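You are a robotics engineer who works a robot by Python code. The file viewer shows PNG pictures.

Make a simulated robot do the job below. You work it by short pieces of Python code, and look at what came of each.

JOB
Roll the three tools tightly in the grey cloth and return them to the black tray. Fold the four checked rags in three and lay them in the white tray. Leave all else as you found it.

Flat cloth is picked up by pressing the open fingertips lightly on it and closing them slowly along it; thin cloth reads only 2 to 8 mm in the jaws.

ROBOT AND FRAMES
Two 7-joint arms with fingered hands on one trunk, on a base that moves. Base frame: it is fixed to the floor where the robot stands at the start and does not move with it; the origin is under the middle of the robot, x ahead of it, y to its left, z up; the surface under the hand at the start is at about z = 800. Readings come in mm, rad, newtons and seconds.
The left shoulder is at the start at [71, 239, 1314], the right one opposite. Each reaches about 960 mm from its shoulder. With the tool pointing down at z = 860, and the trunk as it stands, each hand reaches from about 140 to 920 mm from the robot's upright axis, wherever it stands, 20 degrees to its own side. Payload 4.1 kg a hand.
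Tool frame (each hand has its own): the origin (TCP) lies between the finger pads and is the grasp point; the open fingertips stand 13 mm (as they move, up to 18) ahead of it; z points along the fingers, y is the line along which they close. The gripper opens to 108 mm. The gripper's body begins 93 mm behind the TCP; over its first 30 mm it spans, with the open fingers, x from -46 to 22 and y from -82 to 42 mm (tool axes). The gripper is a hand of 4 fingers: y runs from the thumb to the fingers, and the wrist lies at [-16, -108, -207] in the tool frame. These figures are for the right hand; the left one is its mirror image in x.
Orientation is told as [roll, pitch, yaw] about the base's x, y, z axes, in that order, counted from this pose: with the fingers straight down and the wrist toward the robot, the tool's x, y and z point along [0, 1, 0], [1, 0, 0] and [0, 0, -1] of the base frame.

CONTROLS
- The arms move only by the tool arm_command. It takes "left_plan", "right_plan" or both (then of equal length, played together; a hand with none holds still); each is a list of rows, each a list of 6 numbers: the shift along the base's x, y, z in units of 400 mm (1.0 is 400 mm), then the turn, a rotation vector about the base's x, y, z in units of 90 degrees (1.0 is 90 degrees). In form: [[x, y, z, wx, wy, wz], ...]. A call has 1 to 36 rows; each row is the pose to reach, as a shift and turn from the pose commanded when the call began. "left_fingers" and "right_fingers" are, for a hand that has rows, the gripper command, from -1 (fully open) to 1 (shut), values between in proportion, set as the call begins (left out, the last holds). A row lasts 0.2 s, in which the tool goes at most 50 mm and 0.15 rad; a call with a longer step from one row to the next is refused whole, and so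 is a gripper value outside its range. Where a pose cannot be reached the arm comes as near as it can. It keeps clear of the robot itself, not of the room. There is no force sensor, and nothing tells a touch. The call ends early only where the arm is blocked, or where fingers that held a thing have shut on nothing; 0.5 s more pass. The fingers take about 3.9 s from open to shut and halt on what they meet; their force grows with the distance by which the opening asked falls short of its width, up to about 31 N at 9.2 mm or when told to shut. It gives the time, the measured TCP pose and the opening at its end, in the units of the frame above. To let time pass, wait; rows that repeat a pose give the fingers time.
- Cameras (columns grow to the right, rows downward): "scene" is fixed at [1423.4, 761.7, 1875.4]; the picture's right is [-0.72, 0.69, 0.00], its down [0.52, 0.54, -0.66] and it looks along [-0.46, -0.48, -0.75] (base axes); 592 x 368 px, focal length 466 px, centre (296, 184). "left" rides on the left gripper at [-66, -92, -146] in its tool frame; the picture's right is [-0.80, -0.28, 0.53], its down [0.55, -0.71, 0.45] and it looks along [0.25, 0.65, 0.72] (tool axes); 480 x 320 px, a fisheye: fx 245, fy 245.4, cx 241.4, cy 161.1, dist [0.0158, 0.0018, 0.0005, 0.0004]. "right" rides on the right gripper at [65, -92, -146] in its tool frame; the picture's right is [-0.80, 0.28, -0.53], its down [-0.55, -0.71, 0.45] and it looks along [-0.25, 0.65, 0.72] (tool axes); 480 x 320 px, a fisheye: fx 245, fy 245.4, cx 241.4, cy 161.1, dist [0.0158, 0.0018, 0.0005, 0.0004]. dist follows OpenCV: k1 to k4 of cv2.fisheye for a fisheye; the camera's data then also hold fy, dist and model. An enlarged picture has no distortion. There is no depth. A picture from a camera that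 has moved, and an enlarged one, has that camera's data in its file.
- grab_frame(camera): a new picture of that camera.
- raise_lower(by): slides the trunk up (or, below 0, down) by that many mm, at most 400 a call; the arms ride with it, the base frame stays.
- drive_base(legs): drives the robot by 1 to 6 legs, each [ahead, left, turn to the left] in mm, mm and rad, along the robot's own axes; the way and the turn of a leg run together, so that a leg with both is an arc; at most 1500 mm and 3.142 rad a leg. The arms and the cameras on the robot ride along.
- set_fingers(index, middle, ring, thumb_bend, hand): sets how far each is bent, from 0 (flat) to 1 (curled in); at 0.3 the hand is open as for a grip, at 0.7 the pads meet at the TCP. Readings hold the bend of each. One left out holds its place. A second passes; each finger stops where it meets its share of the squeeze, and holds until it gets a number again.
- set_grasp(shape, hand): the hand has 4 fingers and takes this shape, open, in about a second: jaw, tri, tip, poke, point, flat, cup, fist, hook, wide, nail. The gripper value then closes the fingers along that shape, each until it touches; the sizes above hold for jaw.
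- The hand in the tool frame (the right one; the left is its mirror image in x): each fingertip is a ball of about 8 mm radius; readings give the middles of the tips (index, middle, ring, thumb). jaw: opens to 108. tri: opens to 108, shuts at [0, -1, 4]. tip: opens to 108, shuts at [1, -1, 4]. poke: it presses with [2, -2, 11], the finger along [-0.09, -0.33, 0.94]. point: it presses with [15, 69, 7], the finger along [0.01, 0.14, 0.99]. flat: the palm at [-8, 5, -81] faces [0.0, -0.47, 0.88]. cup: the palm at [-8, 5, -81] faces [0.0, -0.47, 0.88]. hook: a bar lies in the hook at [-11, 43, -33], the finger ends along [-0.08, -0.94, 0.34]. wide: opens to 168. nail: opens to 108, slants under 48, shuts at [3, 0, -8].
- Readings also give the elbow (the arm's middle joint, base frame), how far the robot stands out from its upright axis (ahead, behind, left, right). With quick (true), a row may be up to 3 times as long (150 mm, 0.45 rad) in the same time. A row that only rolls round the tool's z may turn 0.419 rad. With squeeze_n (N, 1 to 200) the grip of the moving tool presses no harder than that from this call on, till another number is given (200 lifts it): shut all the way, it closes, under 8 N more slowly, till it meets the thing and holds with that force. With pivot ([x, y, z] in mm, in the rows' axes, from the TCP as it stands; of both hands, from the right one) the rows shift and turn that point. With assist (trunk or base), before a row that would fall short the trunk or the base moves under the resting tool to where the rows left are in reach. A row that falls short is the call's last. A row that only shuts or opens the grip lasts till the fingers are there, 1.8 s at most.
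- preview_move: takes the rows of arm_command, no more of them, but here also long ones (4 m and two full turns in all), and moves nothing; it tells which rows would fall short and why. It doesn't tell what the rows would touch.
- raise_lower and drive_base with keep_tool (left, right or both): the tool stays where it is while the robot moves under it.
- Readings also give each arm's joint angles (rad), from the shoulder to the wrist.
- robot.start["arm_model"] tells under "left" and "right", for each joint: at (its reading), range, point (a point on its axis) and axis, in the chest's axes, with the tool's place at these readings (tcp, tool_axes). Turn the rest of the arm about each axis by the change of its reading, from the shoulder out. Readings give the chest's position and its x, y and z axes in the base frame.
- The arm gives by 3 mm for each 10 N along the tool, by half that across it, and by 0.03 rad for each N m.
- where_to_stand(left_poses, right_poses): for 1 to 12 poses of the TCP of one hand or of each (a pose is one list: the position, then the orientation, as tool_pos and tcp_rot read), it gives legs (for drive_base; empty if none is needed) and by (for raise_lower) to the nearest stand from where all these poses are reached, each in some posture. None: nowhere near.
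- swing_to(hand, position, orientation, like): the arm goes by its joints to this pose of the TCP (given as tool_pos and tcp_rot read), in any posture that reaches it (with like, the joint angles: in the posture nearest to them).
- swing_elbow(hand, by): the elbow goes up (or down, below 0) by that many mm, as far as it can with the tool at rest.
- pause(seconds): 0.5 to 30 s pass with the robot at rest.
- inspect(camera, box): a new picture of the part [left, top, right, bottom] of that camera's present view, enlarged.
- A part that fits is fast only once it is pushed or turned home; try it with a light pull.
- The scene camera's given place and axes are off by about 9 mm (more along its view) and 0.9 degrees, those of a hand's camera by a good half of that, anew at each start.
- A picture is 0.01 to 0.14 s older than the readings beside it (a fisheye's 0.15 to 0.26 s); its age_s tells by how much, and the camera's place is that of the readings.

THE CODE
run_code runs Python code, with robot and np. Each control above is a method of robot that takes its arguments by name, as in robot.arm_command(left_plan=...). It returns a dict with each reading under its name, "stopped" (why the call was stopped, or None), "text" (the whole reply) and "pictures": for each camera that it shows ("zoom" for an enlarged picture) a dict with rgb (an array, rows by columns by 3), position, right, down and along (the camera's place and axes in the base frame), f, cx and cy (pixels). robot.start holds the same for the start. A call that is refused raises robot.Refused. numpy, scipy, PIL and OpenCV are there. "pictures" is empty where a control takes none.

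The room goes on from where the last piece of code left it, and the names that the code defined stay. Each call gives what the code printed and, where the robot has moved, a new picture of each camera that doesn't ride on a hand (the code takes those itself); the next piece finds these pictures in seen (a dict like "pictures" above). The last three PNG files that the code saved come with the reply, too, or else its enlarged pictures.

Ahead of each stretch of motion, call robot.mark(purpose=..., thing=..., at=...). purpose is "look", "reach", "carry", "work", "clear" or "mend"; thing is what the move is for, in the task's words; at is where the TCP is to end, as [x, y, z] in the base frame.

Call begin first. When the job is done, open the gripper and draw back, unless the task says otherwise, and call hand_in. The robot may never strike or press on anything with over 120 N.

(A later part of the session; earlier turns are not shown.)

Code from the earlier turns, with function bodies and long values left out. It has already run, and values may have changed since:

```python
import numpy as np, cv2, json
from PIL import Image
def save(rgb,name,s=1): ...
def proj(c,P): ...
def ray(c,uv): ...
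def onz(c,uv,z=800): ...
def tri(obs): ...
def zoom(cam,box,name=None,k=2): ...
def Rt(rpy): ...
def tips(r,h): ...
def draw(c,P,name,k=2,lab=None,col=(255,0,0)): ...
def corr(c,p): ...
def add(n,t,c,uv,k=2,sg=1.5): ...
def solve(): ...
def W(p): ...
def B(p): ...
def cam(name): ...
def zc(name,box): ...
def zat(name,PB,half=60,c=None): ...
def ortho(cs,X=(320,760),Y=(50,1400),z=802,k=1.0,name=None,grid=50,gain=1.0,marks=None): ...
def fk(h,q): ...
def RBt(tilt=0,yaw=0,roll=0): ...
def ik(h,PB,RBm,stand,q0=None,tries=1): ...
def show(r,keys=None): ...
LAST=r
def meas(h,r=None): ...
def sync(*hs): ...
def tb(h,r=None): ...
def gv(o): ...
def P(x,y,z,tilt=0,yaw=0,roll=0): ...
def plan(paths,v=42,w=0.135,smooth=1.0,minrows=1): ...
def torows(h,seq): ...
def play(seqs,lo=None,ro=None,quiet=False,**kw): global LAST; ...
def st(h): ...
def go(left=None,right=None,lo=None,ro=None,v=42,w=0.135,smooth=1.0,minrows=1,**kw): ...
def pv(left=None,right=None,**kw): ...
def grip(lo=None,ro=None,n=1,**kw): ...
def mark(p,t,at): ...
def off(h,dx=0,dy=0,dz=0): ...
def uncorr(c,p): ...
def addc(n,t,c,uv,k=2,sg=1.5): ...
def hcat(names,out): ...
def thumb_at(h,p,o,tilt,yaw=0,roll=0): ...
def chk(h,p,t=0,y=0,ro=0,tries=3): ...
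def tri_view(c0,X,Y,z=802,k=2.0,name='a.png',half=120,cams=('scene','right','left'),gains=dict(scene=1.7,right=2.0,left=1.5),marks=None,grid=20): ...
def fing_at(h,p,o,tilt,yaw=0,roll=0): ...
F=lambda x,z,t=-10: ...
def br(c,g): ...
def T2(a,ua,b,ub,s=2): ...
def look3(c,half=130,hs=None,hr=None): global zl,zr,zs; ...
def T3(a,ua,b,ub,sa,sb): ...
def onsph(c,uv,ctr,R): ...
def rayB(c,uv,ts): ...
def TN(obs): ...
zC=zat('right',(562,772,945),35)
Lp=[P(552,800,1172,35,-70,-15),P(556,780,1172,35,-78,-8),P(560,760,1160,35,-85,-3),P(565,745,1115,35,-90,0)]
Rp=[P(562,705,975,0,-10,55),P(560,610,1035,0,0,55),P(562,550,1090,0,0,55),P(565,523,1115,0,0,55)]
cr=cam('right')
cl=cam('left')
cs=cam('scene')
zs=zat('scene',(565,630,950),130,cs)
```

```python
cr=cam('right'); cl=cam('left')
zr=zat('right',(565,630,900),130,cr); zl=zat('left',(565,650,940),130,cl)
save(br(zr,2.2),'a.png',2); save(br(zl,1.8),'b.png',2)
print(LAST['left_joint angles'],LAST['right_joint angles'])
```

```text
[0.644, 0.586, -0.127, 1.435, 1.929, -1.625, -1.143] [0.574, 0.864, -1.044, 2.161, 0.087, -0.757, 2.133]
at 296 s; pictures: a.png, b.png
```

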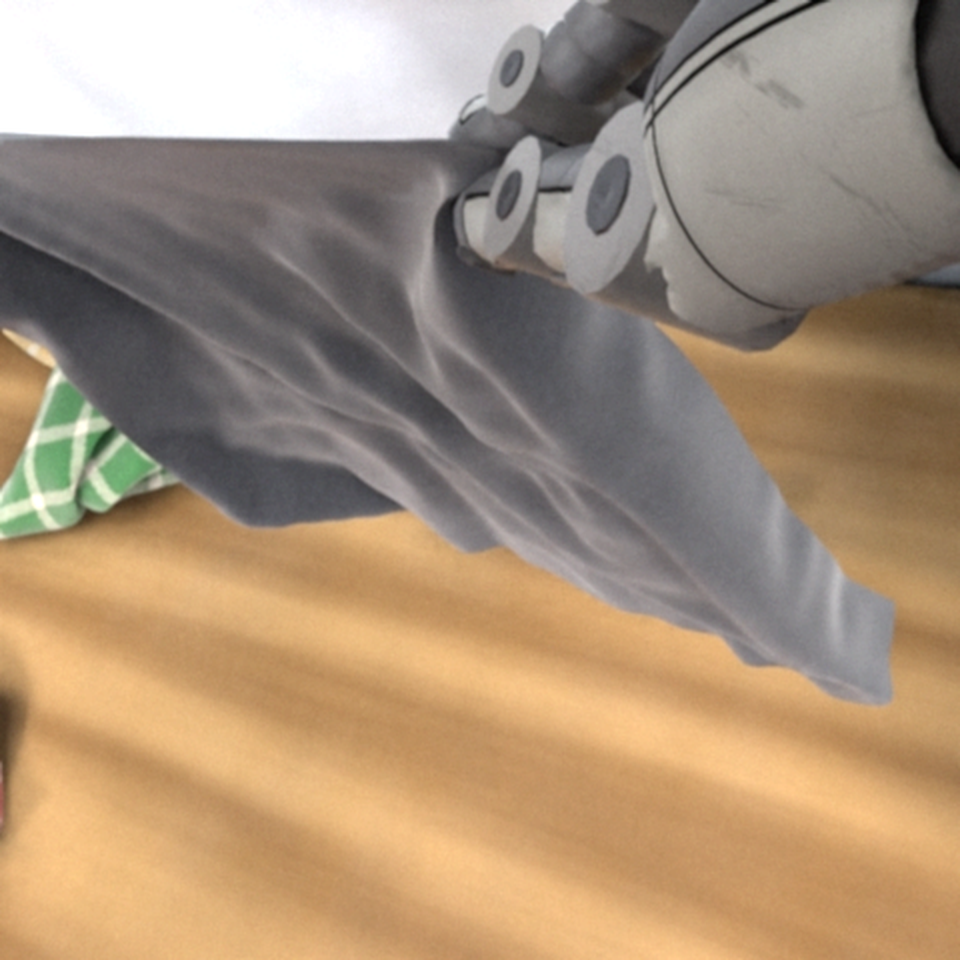

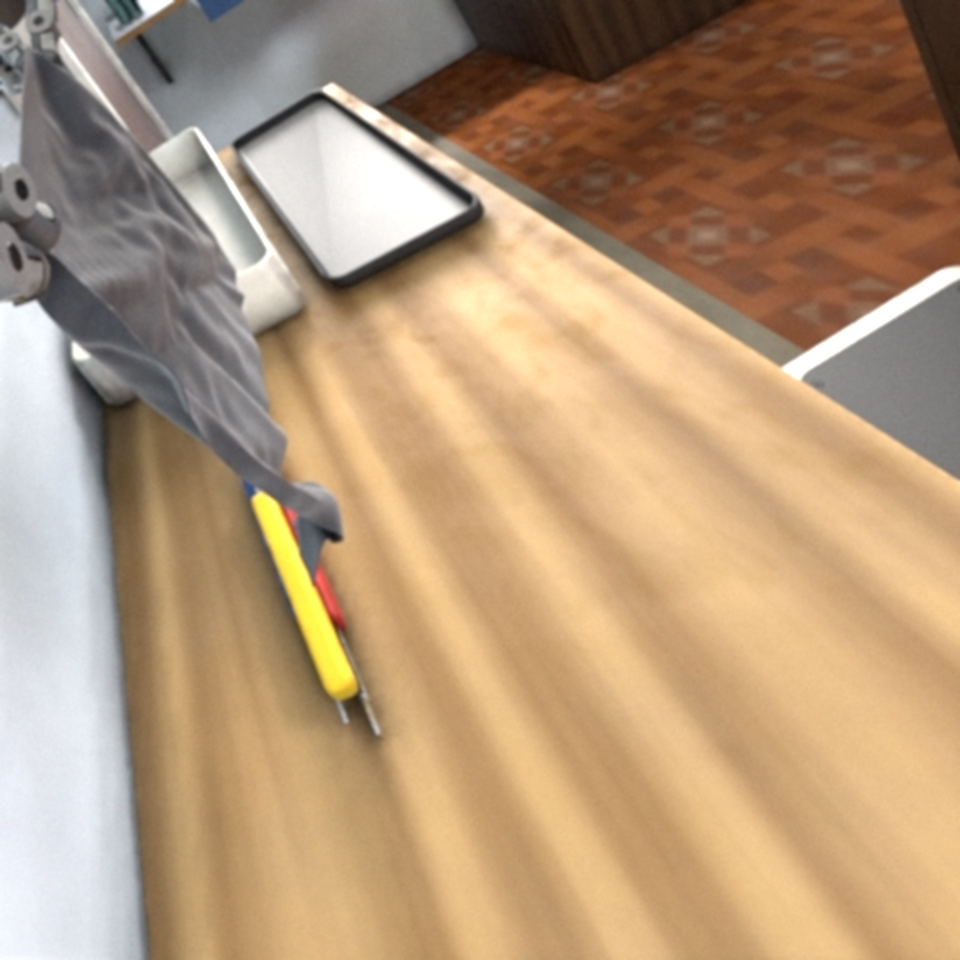

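```python
zs=zat('scene',(565,740,880),50)
zl2=zat('left',(570,740,880),50,cl)
save(br(zs,1.9),'a.png',2); save(br(zl2,1.8),'b.png',2)
def onx(c,uv,X):
    o=B(np.asarray(c['position'])); d=B(np.asarray(c['position'])+ray(c,np.array(uv)))-o
    return (o+d*(X-o[0])/d[0]).round(1)
for u in ((892,602),(890,702),(750,662),(470,552),(255,527),(650,322)):
    print(u,[onx(zr,np.array(u)/2,X).tolist() for X in (550,560,570,580)])
```

```text
(892, 602) [[550.0, 484.0, 972.2], [560.0, 490.0, 934.6], [570.0, 496.0, 896.9], [580.0, 502.0, 859.3]]
(890, 702) [[550.0, 497.9, 875.1], [560.0, 505.8, 824.3], [570.0, 513.6, 773.5], [580.0, 521.5, 722.7]]
(750, 662) [[550.0, 538.9, 877.9], [560.0, 552.3, 827.5], [570.0, 565.7, 777.1], [580.0, 579.1, 726.7]]
(470, 552) [[550.0, 618.1, 923.5], [560.0, 642.2, 879.2], [570.0, 666.3, 835.0], [580.0, 690.4, 790.8]]
(255, 527) [[550.0, 734.6, 880.5], [560.0, 774.5, 830.5], [570.0, 814.3, 780.5], [580.0, 854.1, 730.4]]
(650, 322) [[550.0, 505.6, 1095.6], [560.0, 514.5, 1074.6], [570.0, 523.4, 1053.6], [580.0, 532.3, 1032.7]]
at 296 s; pictures: a.png, b.png
```

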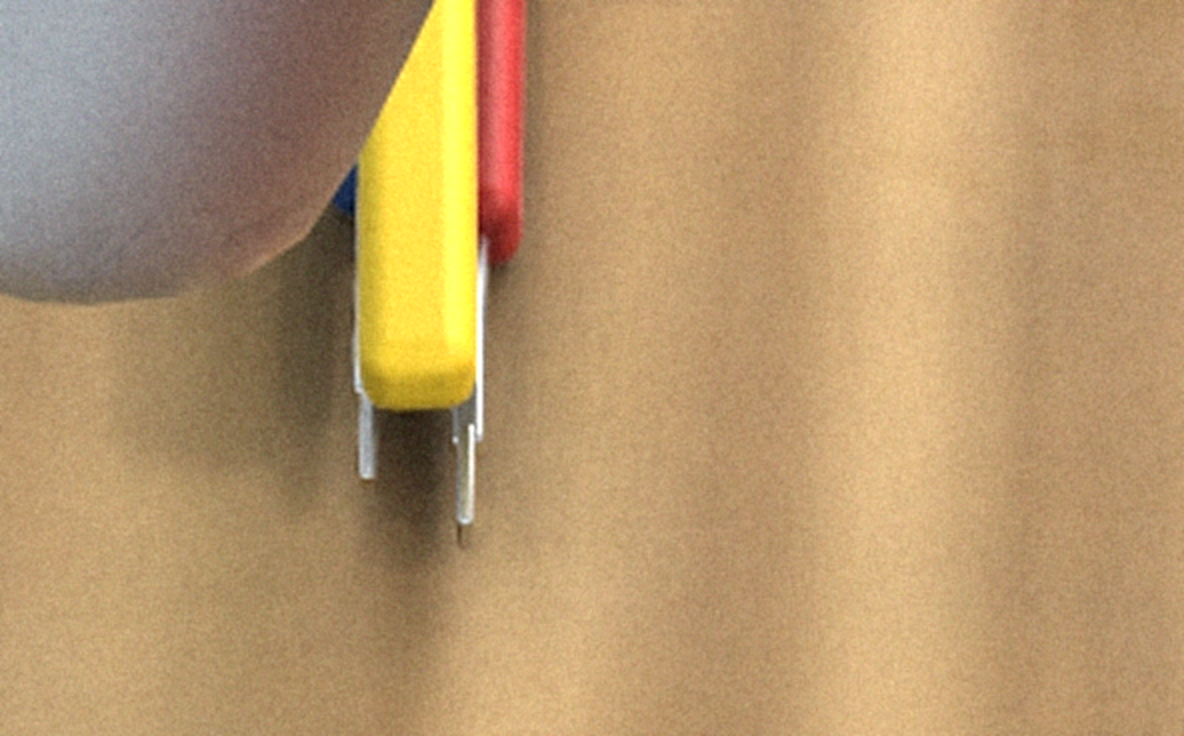

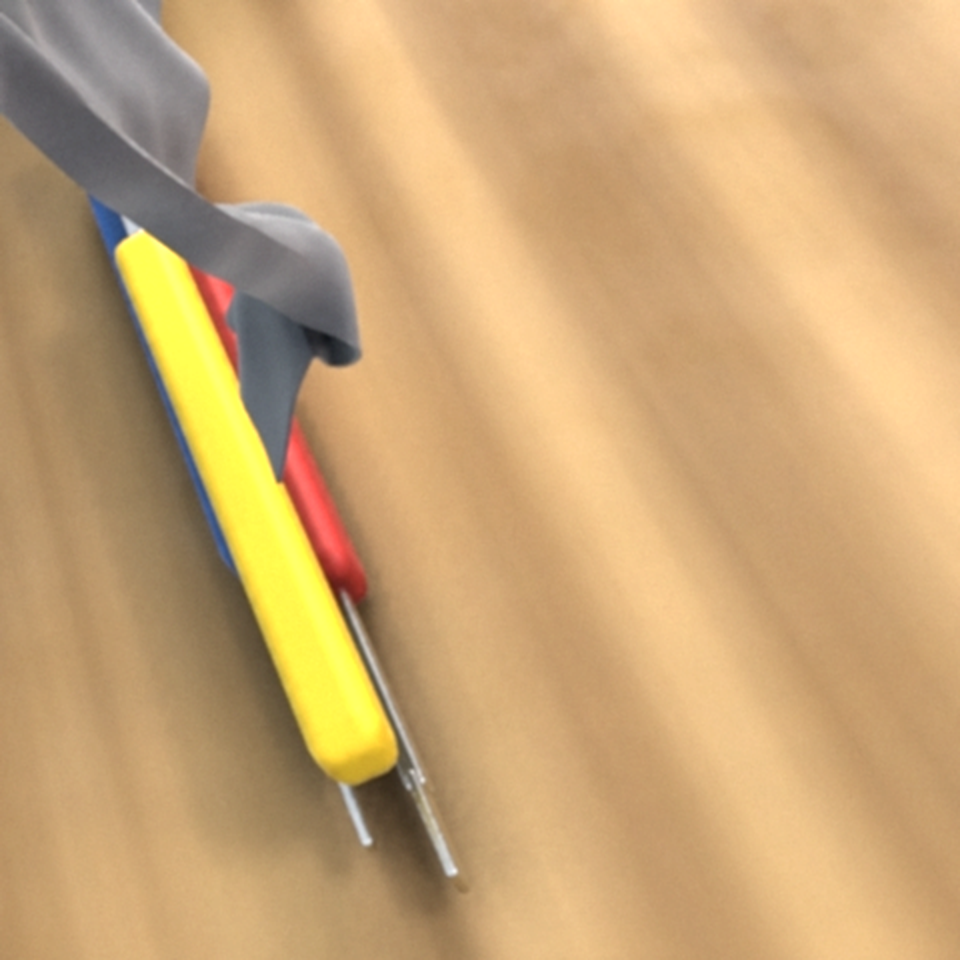

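```python
zs=zat('scene',(565,690,890),50)
save(br(zs,1.9),'a.png',2)
print(rayB(zl2,np.array((280,482))/2,(350,380,410,440)))
print(B(zl2['position']))
```

```text
[[569.4, 706.0, 898.8], [575.6, 689.4, 874.6], [581.8, 672.8, 850.4], [588.0, 656.3, 826.1]]
[ 497.17  899.32 1181.49]
at 296 s; pictures: a.png
```

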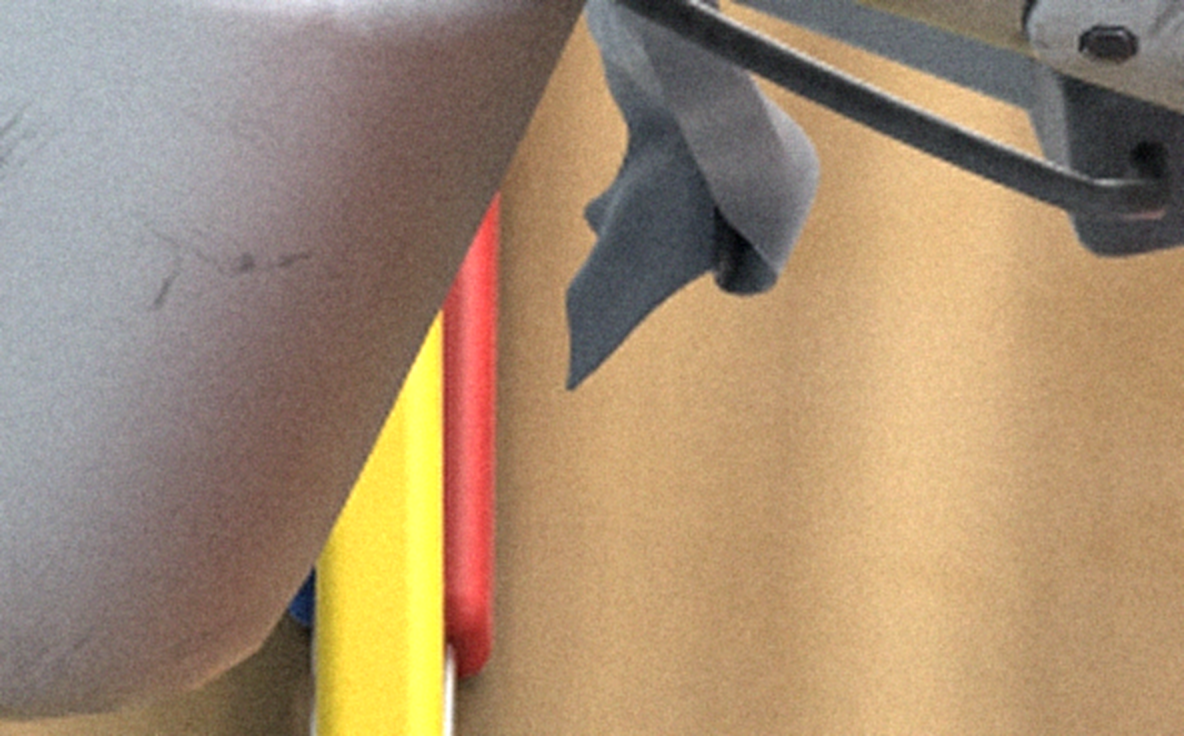

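```python
print(T3(zl2,(280,482),zs,(570,388),2,2),T3(zl2,(345,362),zs,(748,292),2,2),T3(zl2,(230,315),zs,(587,213),2,2))
zl3=zat('left',(565,560,900),80,cl); save(br(zl3,1.8),'b.png',2)
```

```text
(array([565.9, 716. , 914.3]), 0.6) (array([547. , 714.7, 928.6]), 0.2) (array([566.9, 681.1, 902.3]), 0.5)
at 296 s; pictures: b.png
```

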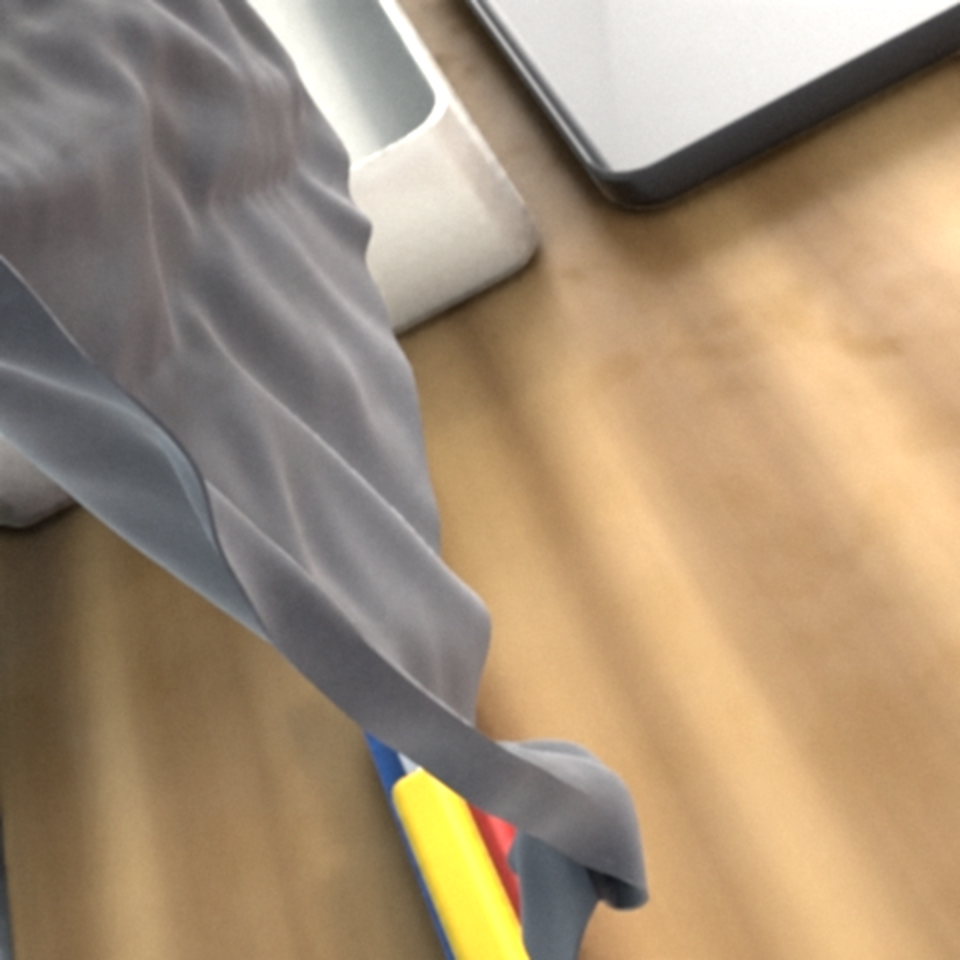

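```python
Lp=[P(636,759,1095,35,-90,0),P(637,759,1022,33,-90,0)]
Rp=[P(636,541,1095,0,0,55),P(637,541,1022,0,0,53)]
xs=[(590,1010),(545,975),(505,920),(470,870),(445,834)]
Lq=[P(x,759,z+2,t,-90,0) for (x,z),t in zip(xs,(32,28,23,18,15))]
Rq=[P(x-3,541,z,0,0,r) for (x,z),r in zip(xs,(52,48,43,38,35))]
pv(left=Lp+Lq,right=Rp+Rq,v=30)
mark('work','grey cloth',(637,541,1022))
go(left=Lp,right=Rp,v=16,smooth=2.5)
zr=zat('right',(610,630,840),110); zl=zat('left',(610,650,840),90); zs=zat('scene',(610,650,830),80)
save(br(zr,2.2),'a.png',2); save(br(zl,1.8),'b.png',2); save(br(zs,1.9),'c.png',2)
```

```text
every row is in reach
left fingertips at the last pose, as now bent (base frame): [[841.0, 227.0, 833.0], [854.0, 213.0, 832.0], [871.0, 202.0, 836.0], [854.0, 226.0, 830.0]]
right fingertips at the last pose, as now bent (base frame): [[702.0, 76.0, 836.0], [695.0, 67.0, 827.0], [680.0, 54.0, 819.0], [691.0, 79.0, 832.0]]
t298.8 left [ 638.7  758.4 1020.5] err [ 1.7 -0.6 -1.5] tilt 33.2 yaw -89.7 roll -0.2 open 0.0 tips [[628.0, 753.8, 1019.1], [646.7, 753.5, 1018.5], [667.1, 757.7, 1020.5], [637.1, 761.2, 1014.0]]
t298.8 right [ 637.2  540.8 1022.8] err [ 0.2 -0.2  0.8] tilt -0.0 yaw -0.2 roll 53.6 open 0.0 tips [[637.5, 549.0, 1026.2], [639.1, 540.8, 1014.9], [638.7, 525.1, 1000.8], [628.2, 545.2, 1022.0]]
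at 299 s; pictures: scene, a.png, b.png, c.png
```

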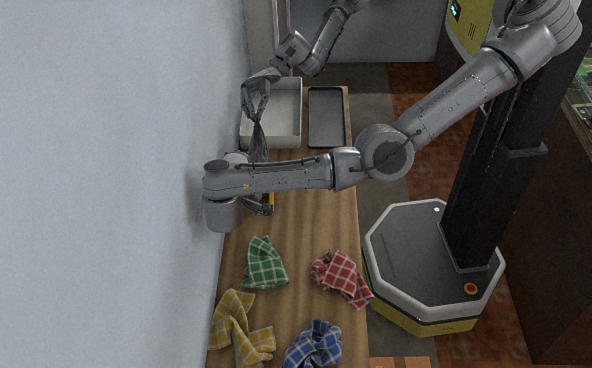

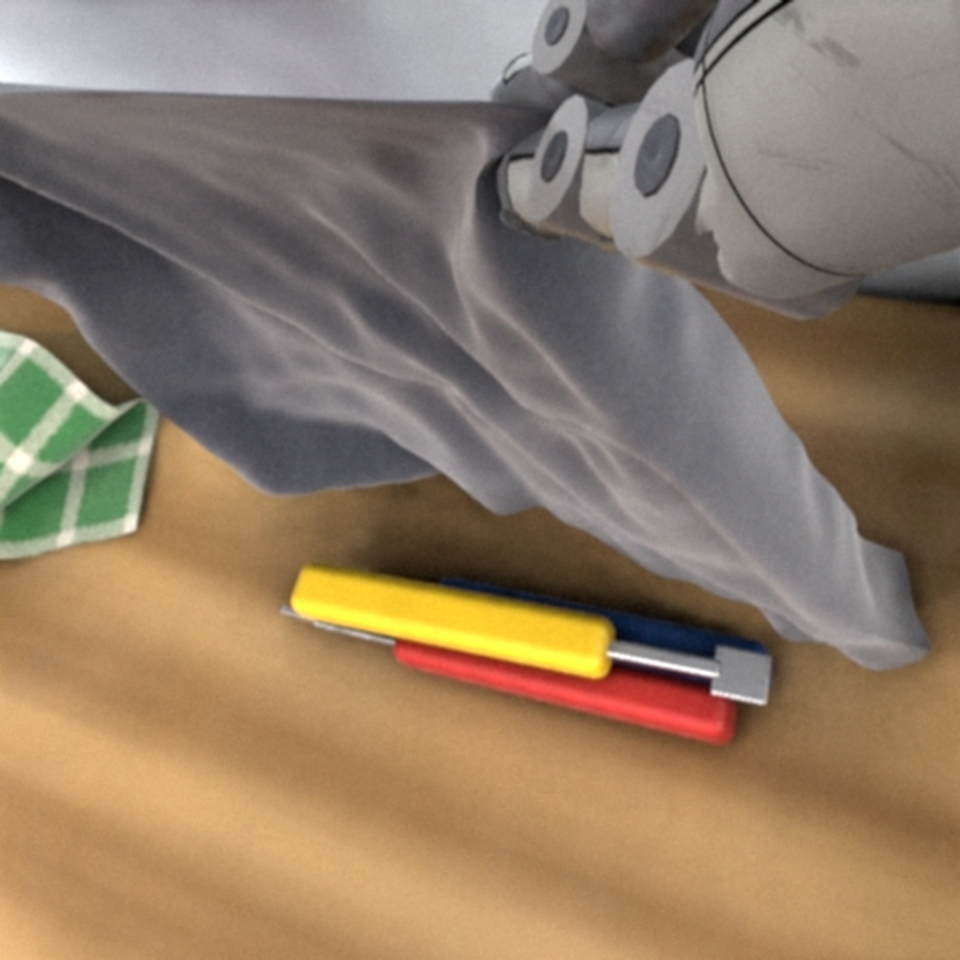

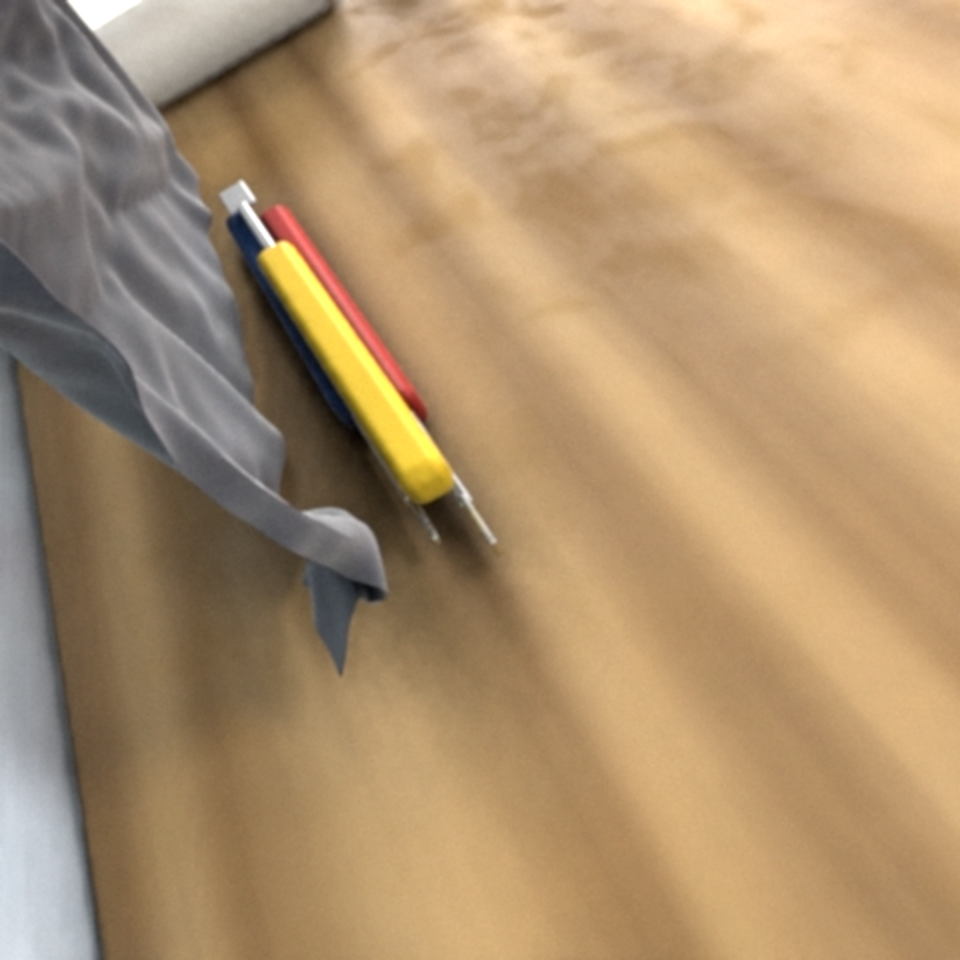

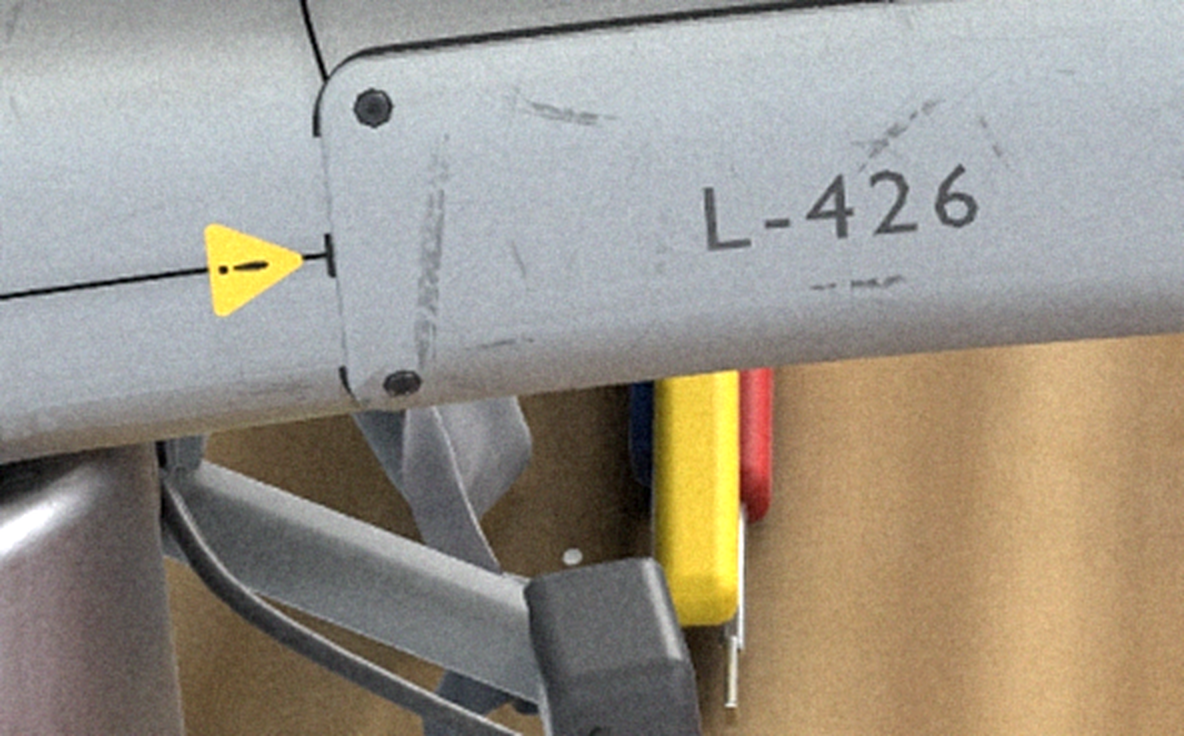

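```python
xs=[(630,1010),(590,1000),(548,966),(508,914),(474,868),(450,834)]
Lq=[P(x+3,763,z,t,-90,0) for (x,z),t in zip(xs,(33,32,28,23,18,15))]
Rq=[P(x,545,z+2,0,0,r) for (x,z),r in zip(xs,(53,52,48,43,38,35))]
mark('work','grey cloth',(450,545,836))
go(left=Lq,right=Rq,v=20,smooth=1.5)
zr=zat('right',(560,630,815),110); zl=zat('left',(560,640,815),120); zs=zat('scene',(550,640,815),120)
save(br(zr,2.2),'a.png',2); save(br(zl,1.8),'b.png',2); save(br(zs,1.9),'c.png',2)
```

```text
t303.2 left [453.3 762.4 833.3] err [ 0.3 -0.6 -0.7] tilt 15.2 yaw -89.9 roll 0.1 open 0.0 tips [[442.6, 758.5, 830.5], [461.1, 758.2, 828.5], [481.7, 761.7, 833.2], [451.7, 767.1, 828.0]]
t303.2 right [449.4 545.4 837. ] err [-0.6  0.4  1. ] tilt 0.3 yaw 0.0 roll 35.3 open 0.0 tips [[451.2, 554.6, 838.7], [451.3, 543.0, 829.5], [451.0, 523.6, 821.1], [440.3, 549.2, 834.8]]
at 304 s; pictures: scene, a.png, b.png, c.png
```

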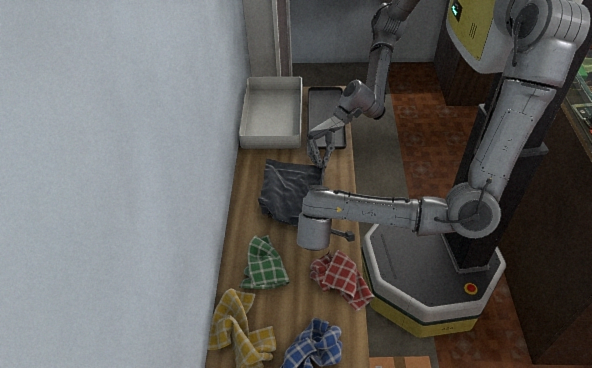

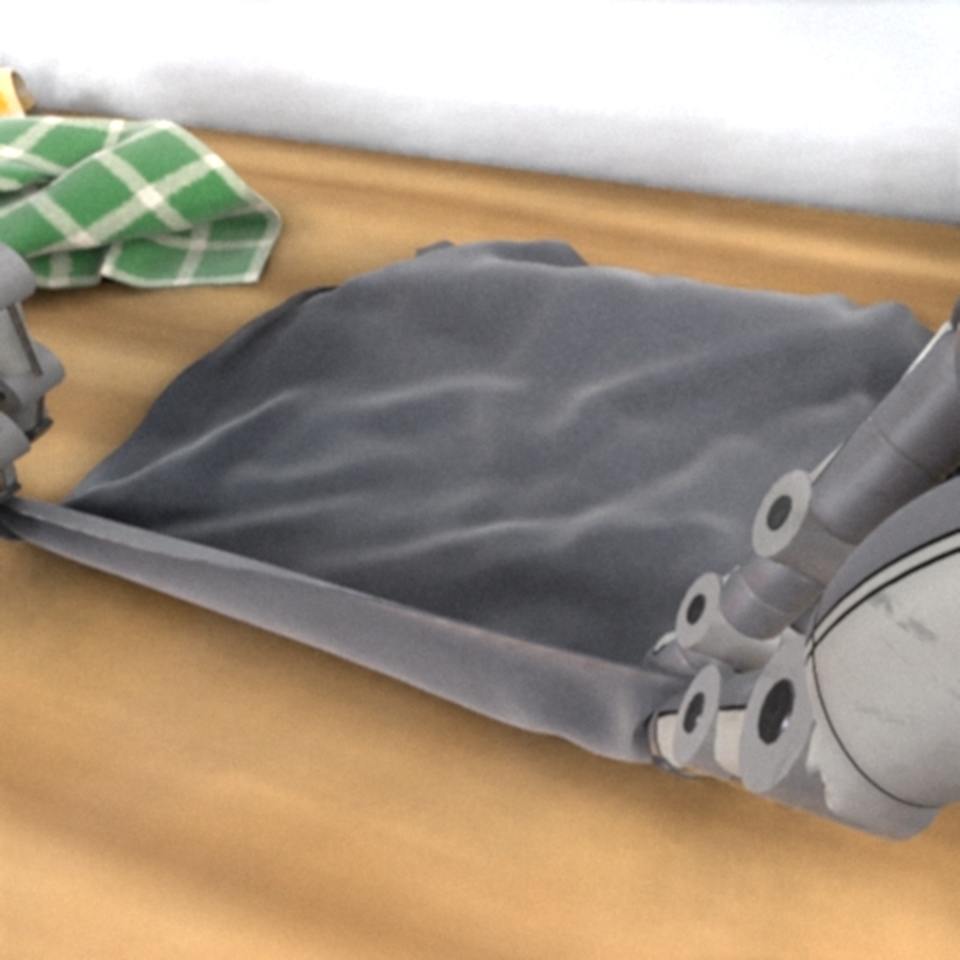

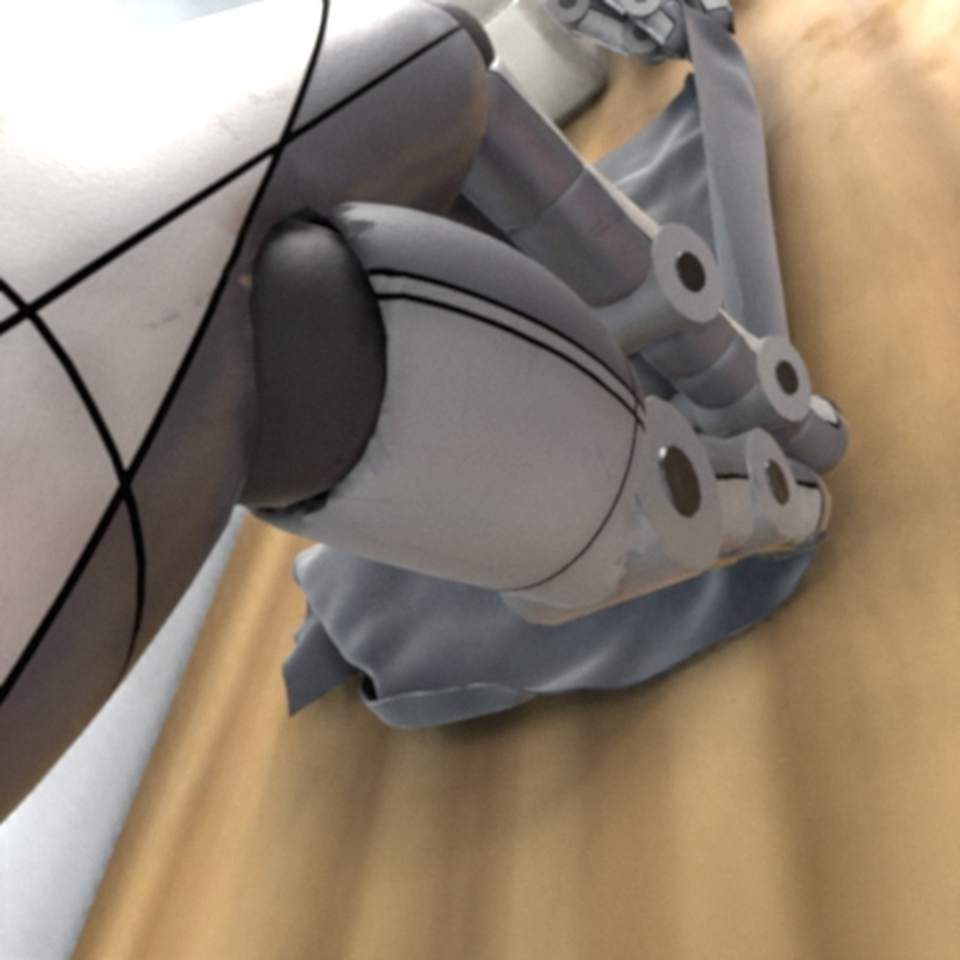

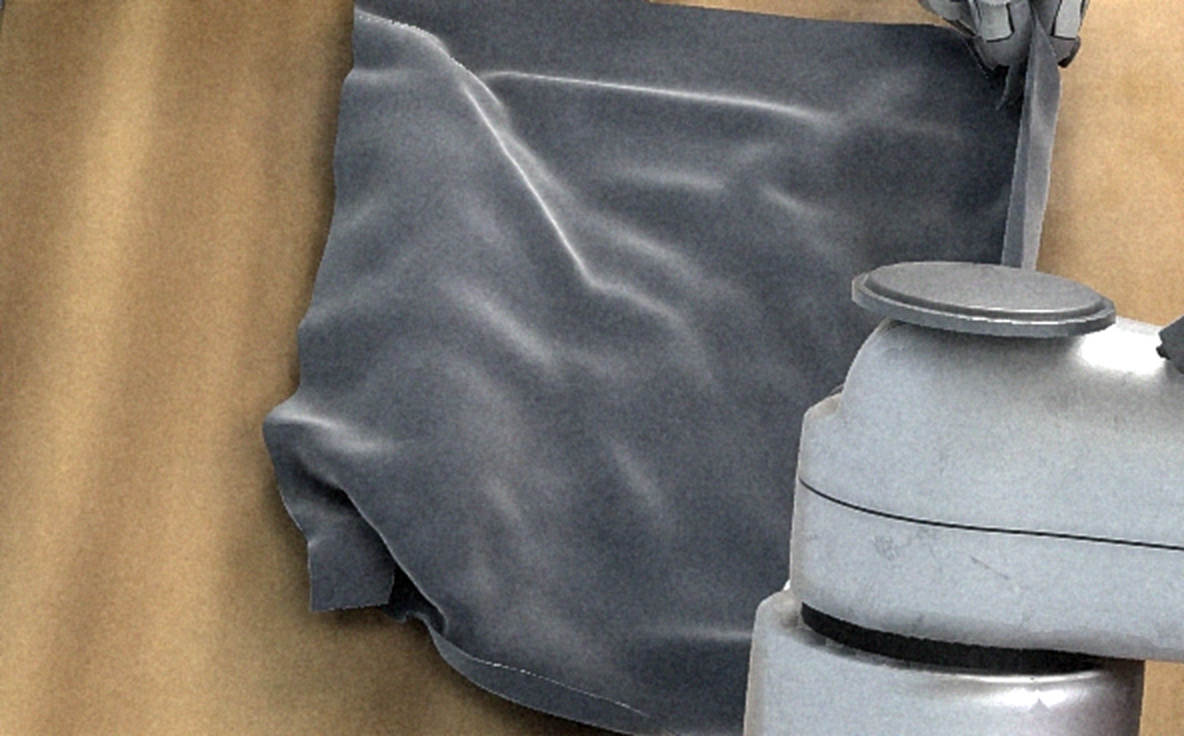

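```python
o=tri_view([560,640],(420,660),(490,800),z=812,k=2.0,half=130,grid=20,cams=('scene','right'))
zs=zat('scene',(610,630,815),70); save(br(zs,2.0),'c.png',2)
```

```text
at 304 s; pictures: a.png, c.png
```

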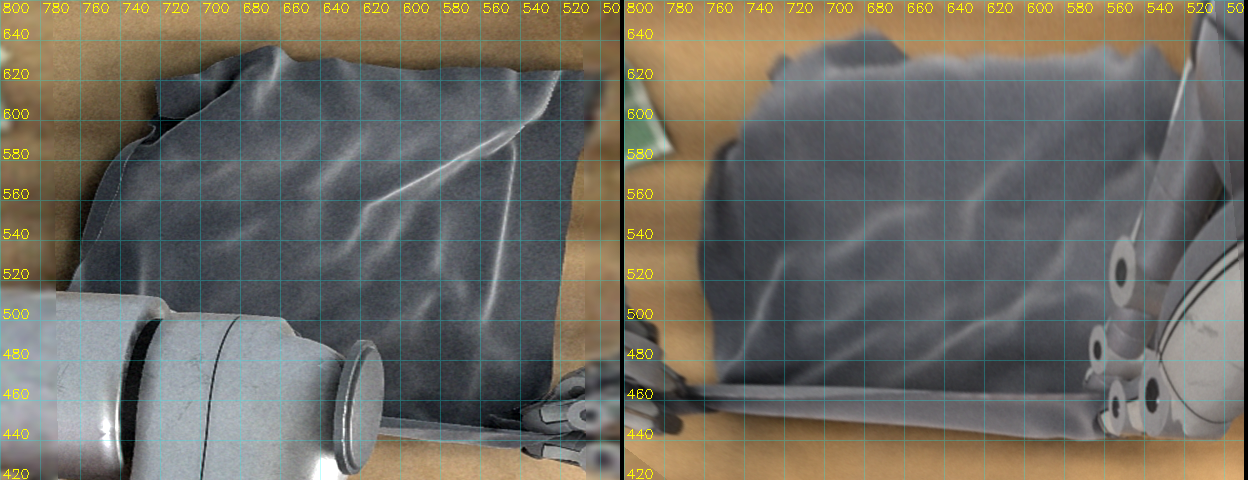

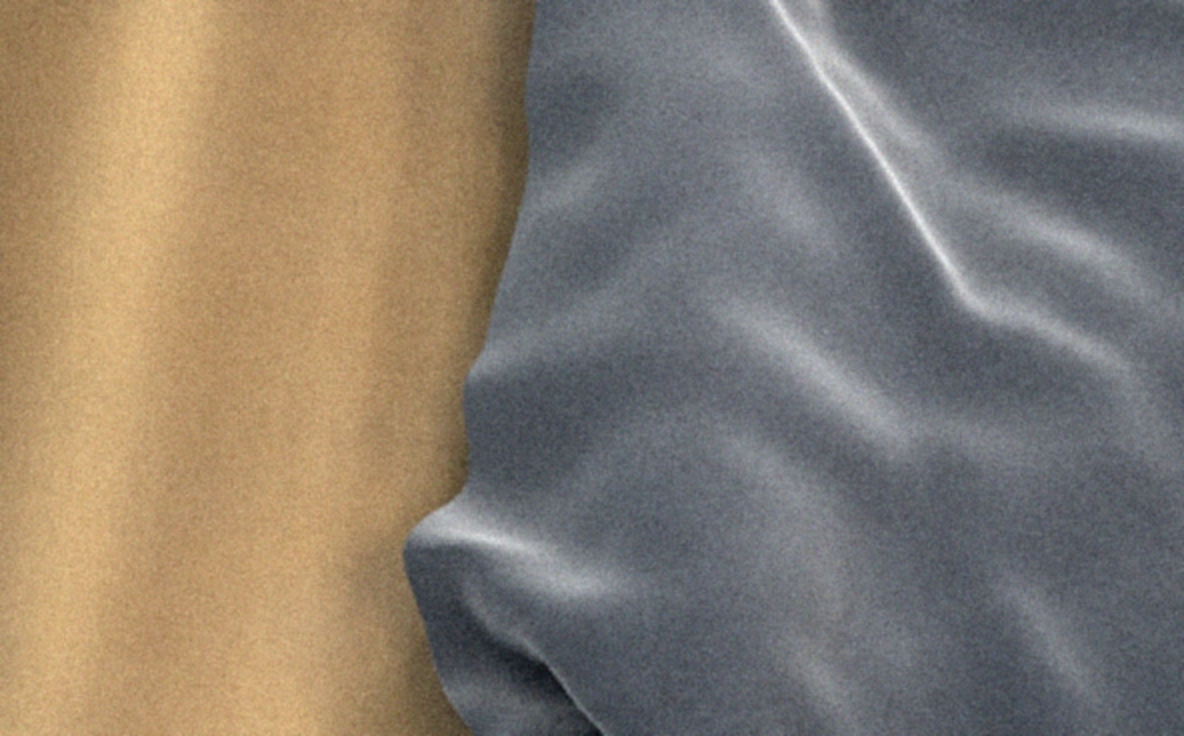

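```python
go(left=[P(433,763,822,10,-90,0)],right=[P(431,545,827,0,0,24)],v=12)
grip(lo=26,ro=26,n=1)
Lp=[P(425,768,860,10,-88,0),P(440,800,915,5,-50,-10),P(470,830,930,0,-15,-20)]
Rp=[P(420,540,865,0,0,22),P(520,595,890,0,0,10),P(599,630,865,0,2,0)]
pv(left=Lp,right=Rp,v=40)
mark('reach','three tools in the grey cloth',(599,630,815))
go(left=Lp,right=Rp,lo=45,ro=52,v=[25,42,42])
o=tri_view([540,640],(400,660),(490,800),z=808,k=2.0,half=140,grid=20)
```

```text
t304.6 left [433.9 762.3 821.9] err [ 0.9 -0.7 -0.1] tilt 10.0 yaw -90.0 roll 0.2 open 0.0 tips [[422.1, 757.6, 817.8], [441.7, 758.5, 816.7], [462.3, 761.5, 821.7], [432.3, 767.4, 817.0]]
t304.6 right [430.7 545.4 827.7] err [-0.3  0.4  0.7] tilt 0.1 yaw 0.3 roll 24.3 open 0.0 tips [[432.4, 555.2, 827.4], [432.6, 541.6, 820.8], [432.4, 521.0, 816.2], [422.6, 547.8, 824.1]]
t305.9 left [433.9 763.  821.9] err [ 0.9 -0.  -0.1] tilt 10.0 yaw -90.0 roll 0.2 open 26.7 tips [[425.4, 741.5, 820.9], [443.9, 741.8, 821.7], [462.1, 741.9, 825.1], [434.4, 784.3, 815.2]]
t305.9 right [430.8 544.8 828.1] err [-0.2 -0.2  1.1] tilt 0.1 yaw 0.4 roll 24.4 open 27.0 tips [[450.7, 553.7, 827.5], [451.8, 537.3, 820.2], [451.2, 519.6, 816.3], [408.9, 545.3, 824.8]]
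every row is in reach
left fingertips at the last pose, as now bent (base frame): [[921.0, 231.0, 928.0], [937.0, 240.0, 923.0], [953.0, 250.0, 920.0], [908.0, 273.0, 927.0]]
right fingertips at the last pose, as now bent (base frame): [[889.0, 14.0, 862.0], [878.0, 1.0, 862.0], [865.0, -13.0, 866.0], [852.0, 36.0, 863.0]]
t308.9 left [470.1 829.7 929.4] err [ 0.1 -0.3 -0.6] tilt -0.0 yaw -14.8 roll -20.1 open 44.1 tips [[497.3, 812.8, 927.7], [501.2, 830.1, 923.1], [506.5, 847.2, 919.8], [440.5, 839.4, 925.9]]
t308.9 right [598.4 630.1 866.2] err [-0.6  0.1  1.2] tilt 0.1 yaw 2.0 roll 0.3 open 50.4 tips [[631.0, 640.1, 862.4], [632.2, 622.1, 862.0], [633.7, 603.4, 866.5], [564.1, 626.5, 862.3]]
at 309 s; pictures: scene, a.png
```

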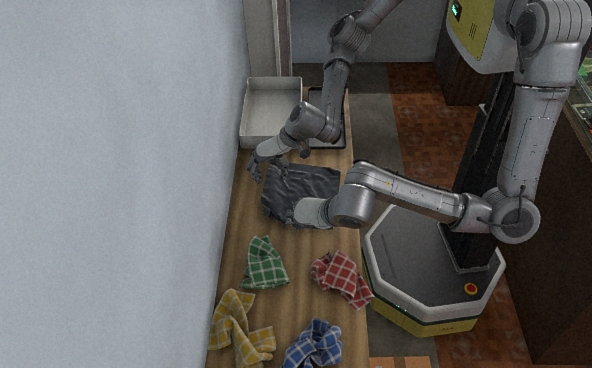

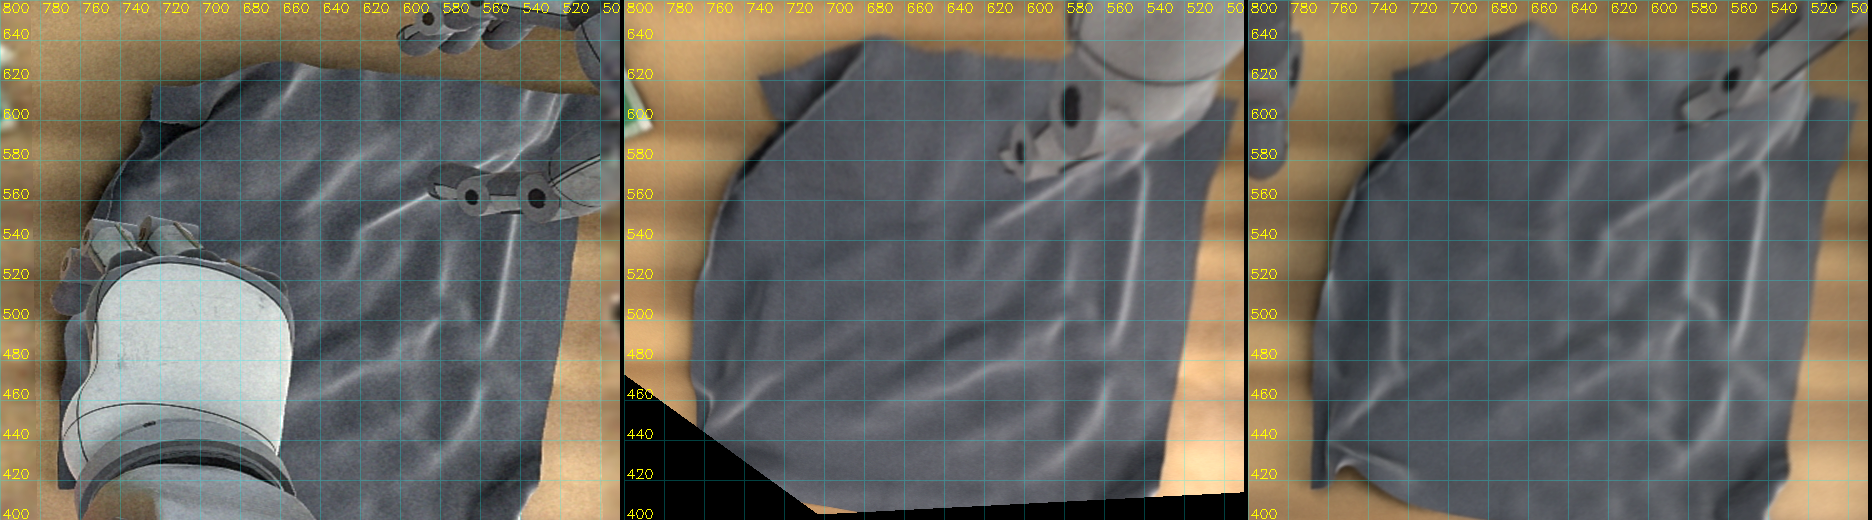

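```python
from scipy import ndimage as ndi
def sweep(views,X,Y,zs_,k=1.0,win=9,hp=6):
    best=None; S=[]
    for z in zs_:
        ims=[]
        for v in views:
            g=ortho(v,X=X,Y=Y,z=z,k=k,grid=0).astype(np.float32).mean(2)
            g=ndi.gaussian_filter(g,0.7); g=g-ndi.gaussian_filter(g,hp*k); g=g/np.sqrt(ndi.gaussian_filter(g*g,win*k/2)+0.05); ims.append(g)
        sc=0
        for i in range(len(ims)):
            for j in range(i+1,len(ims)): sc=sc+ndi.gaussian_filter(ims[i]*ims[j],win*k/2)
        S.append(sc)
    S=np.array(S); return np.array(zs_)[S.argmax(0)],S.max(0)
def showh(H,X,Y,k,name,lo=800,hi=840,up=4):
    im=cv2.applyColorMap(np.clip((H-lo)/(hi-lo)*255,0,255).astype(np.uint8),cv2.COLORMAP_JET)[...,::-1]
    im=cv2.resize(np.ascontiguousarray(im),None,fx=up,fy=up,interpolation=cv2.INTER_NEAREST); kk=k*up
    for x in range(int(np.ceil(X[0]/20)*20),int(X[1]),20):
        r=int((X[1]-x)*kk); cv2.line(im,(0,r),(im.shape[1],r),(255,255,255),1); cv2.putText(im,str(x),(2,r-2),0,0.45,(255,255,255),1)
    for y in range(int(np.ceil(Y[0]/20)*20),int(Y[1]),20):
        q=int((Y[1]-y)*kk); cv2.line(im,(q,0),(q,im.shape[0]),(255,255,255),1); cv2.putText(im,str(y),(q+2,12),0,0.45,(255,255,255),1)
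    Image.fromarray(im).save(name)
vr=zat('right',(590,660,820),55); vl=zat('left',(590,650,820),65); vs=zat('scene',(590,650,820),60)
X=(530,645);Y=(580,740)
H,S=sweep([vr,vl,vs],X,Y,np.arange(800,842,1.5),k=1.5,win=12)
showh(H,X,Y,1.5,'h.png',up=3)
save(br(vr,2.2),'a.png',1.5); save(br(vl,1.9),'b.png',1.5); hcat(['a.png','b.png'],'e.png')
for y in (620,640,660,680,700):
    print(y,[(x,float(H[int((X[1]-x)*1.5),int((Y[1]-y)*1.5)])) for x in range(550,630,10)])
```

```text
620 [(550, 810.5), (560, 810.5), (570, 818.0), (580, 822.5), (590, 827.0), (600, 828.5), (610, 824.0), (620, 821.0)]
640 [(550, 806.0), (560, 810.5), (570, 818.0), (580, 821.0), (590, 827.0), (600, 827.0), (610, 828.5), (620, 824.0)]
660 [(550, 812.0), (560, 812.0), (570, 815.0), (580, 822.5), (590, 825.5), (600, 839.0), (610, 834.5), (620, 815.0)]
680 [(550, 804.5), (560, 806.0), (570, 816.5), (580, 825.5), (590, 825.5), (600, 824.0), (610, 831.5), (620, 831.5)]
700 [(550, 800.0), (560, 812.0), (570, 816.5), (580, 816.5), (590, 822.5), (600, 822.5), (610, 825.5), (620, 833.0)]
at 309 s; pictures: h.png, e.png
```

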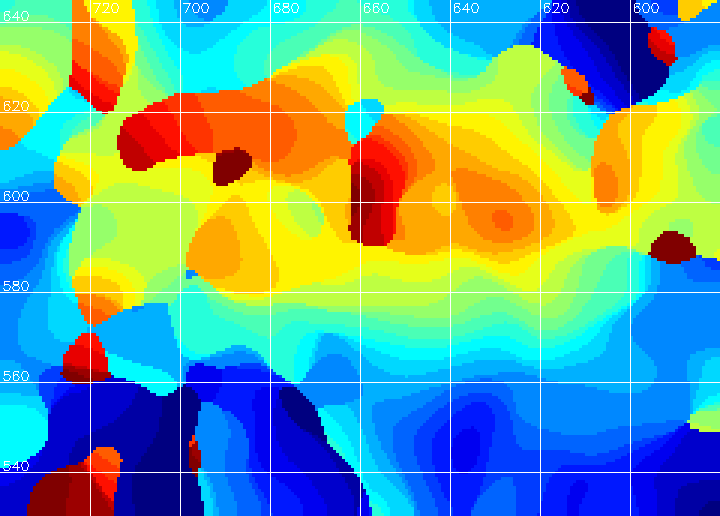

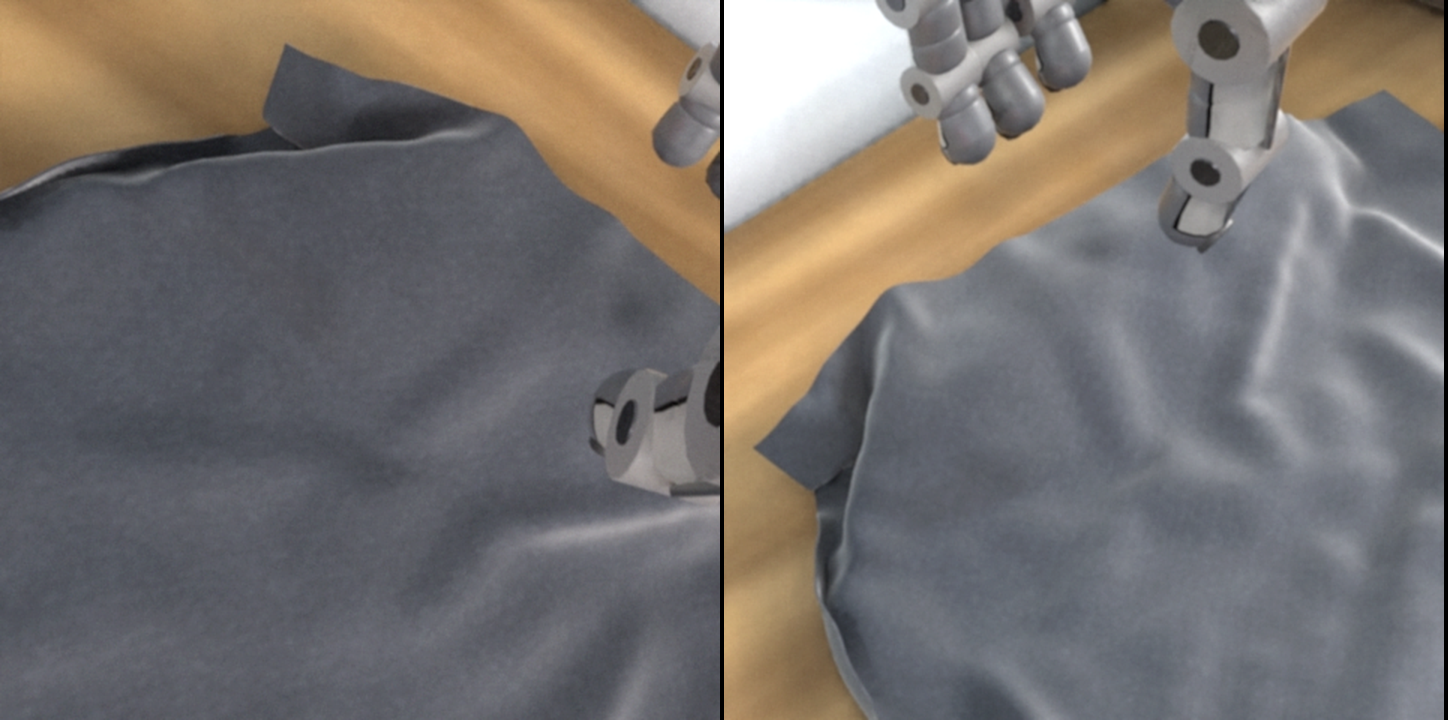

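```python
go(right=[P(590,630,838,0,2,0),P(590,630,814.3,0,2,0)],v=[20,9])
vl=zat('left',(595,630,820),55); vs=zat('scene',(600,640,820),60)
save(br(vl,1.9),'a.png',1.5); save(br(vs,1.9),'b.png',2); hcat(['a.png','b.png'],'e.png')
```

```text
t310.4 right [589.2 630.7 815.4] err [-0.8  0.7  1.1] tilt 0.2 yaw 2.1 roll 0.4 open 50.4 tips [[621.8, 640.8, 811.7], [623.1, 622.7, 811.3], [624.5, 604.0, 815.7], [555.0, 627.0, 811.4]]
at 310 s; pictures: scene, e.png
```

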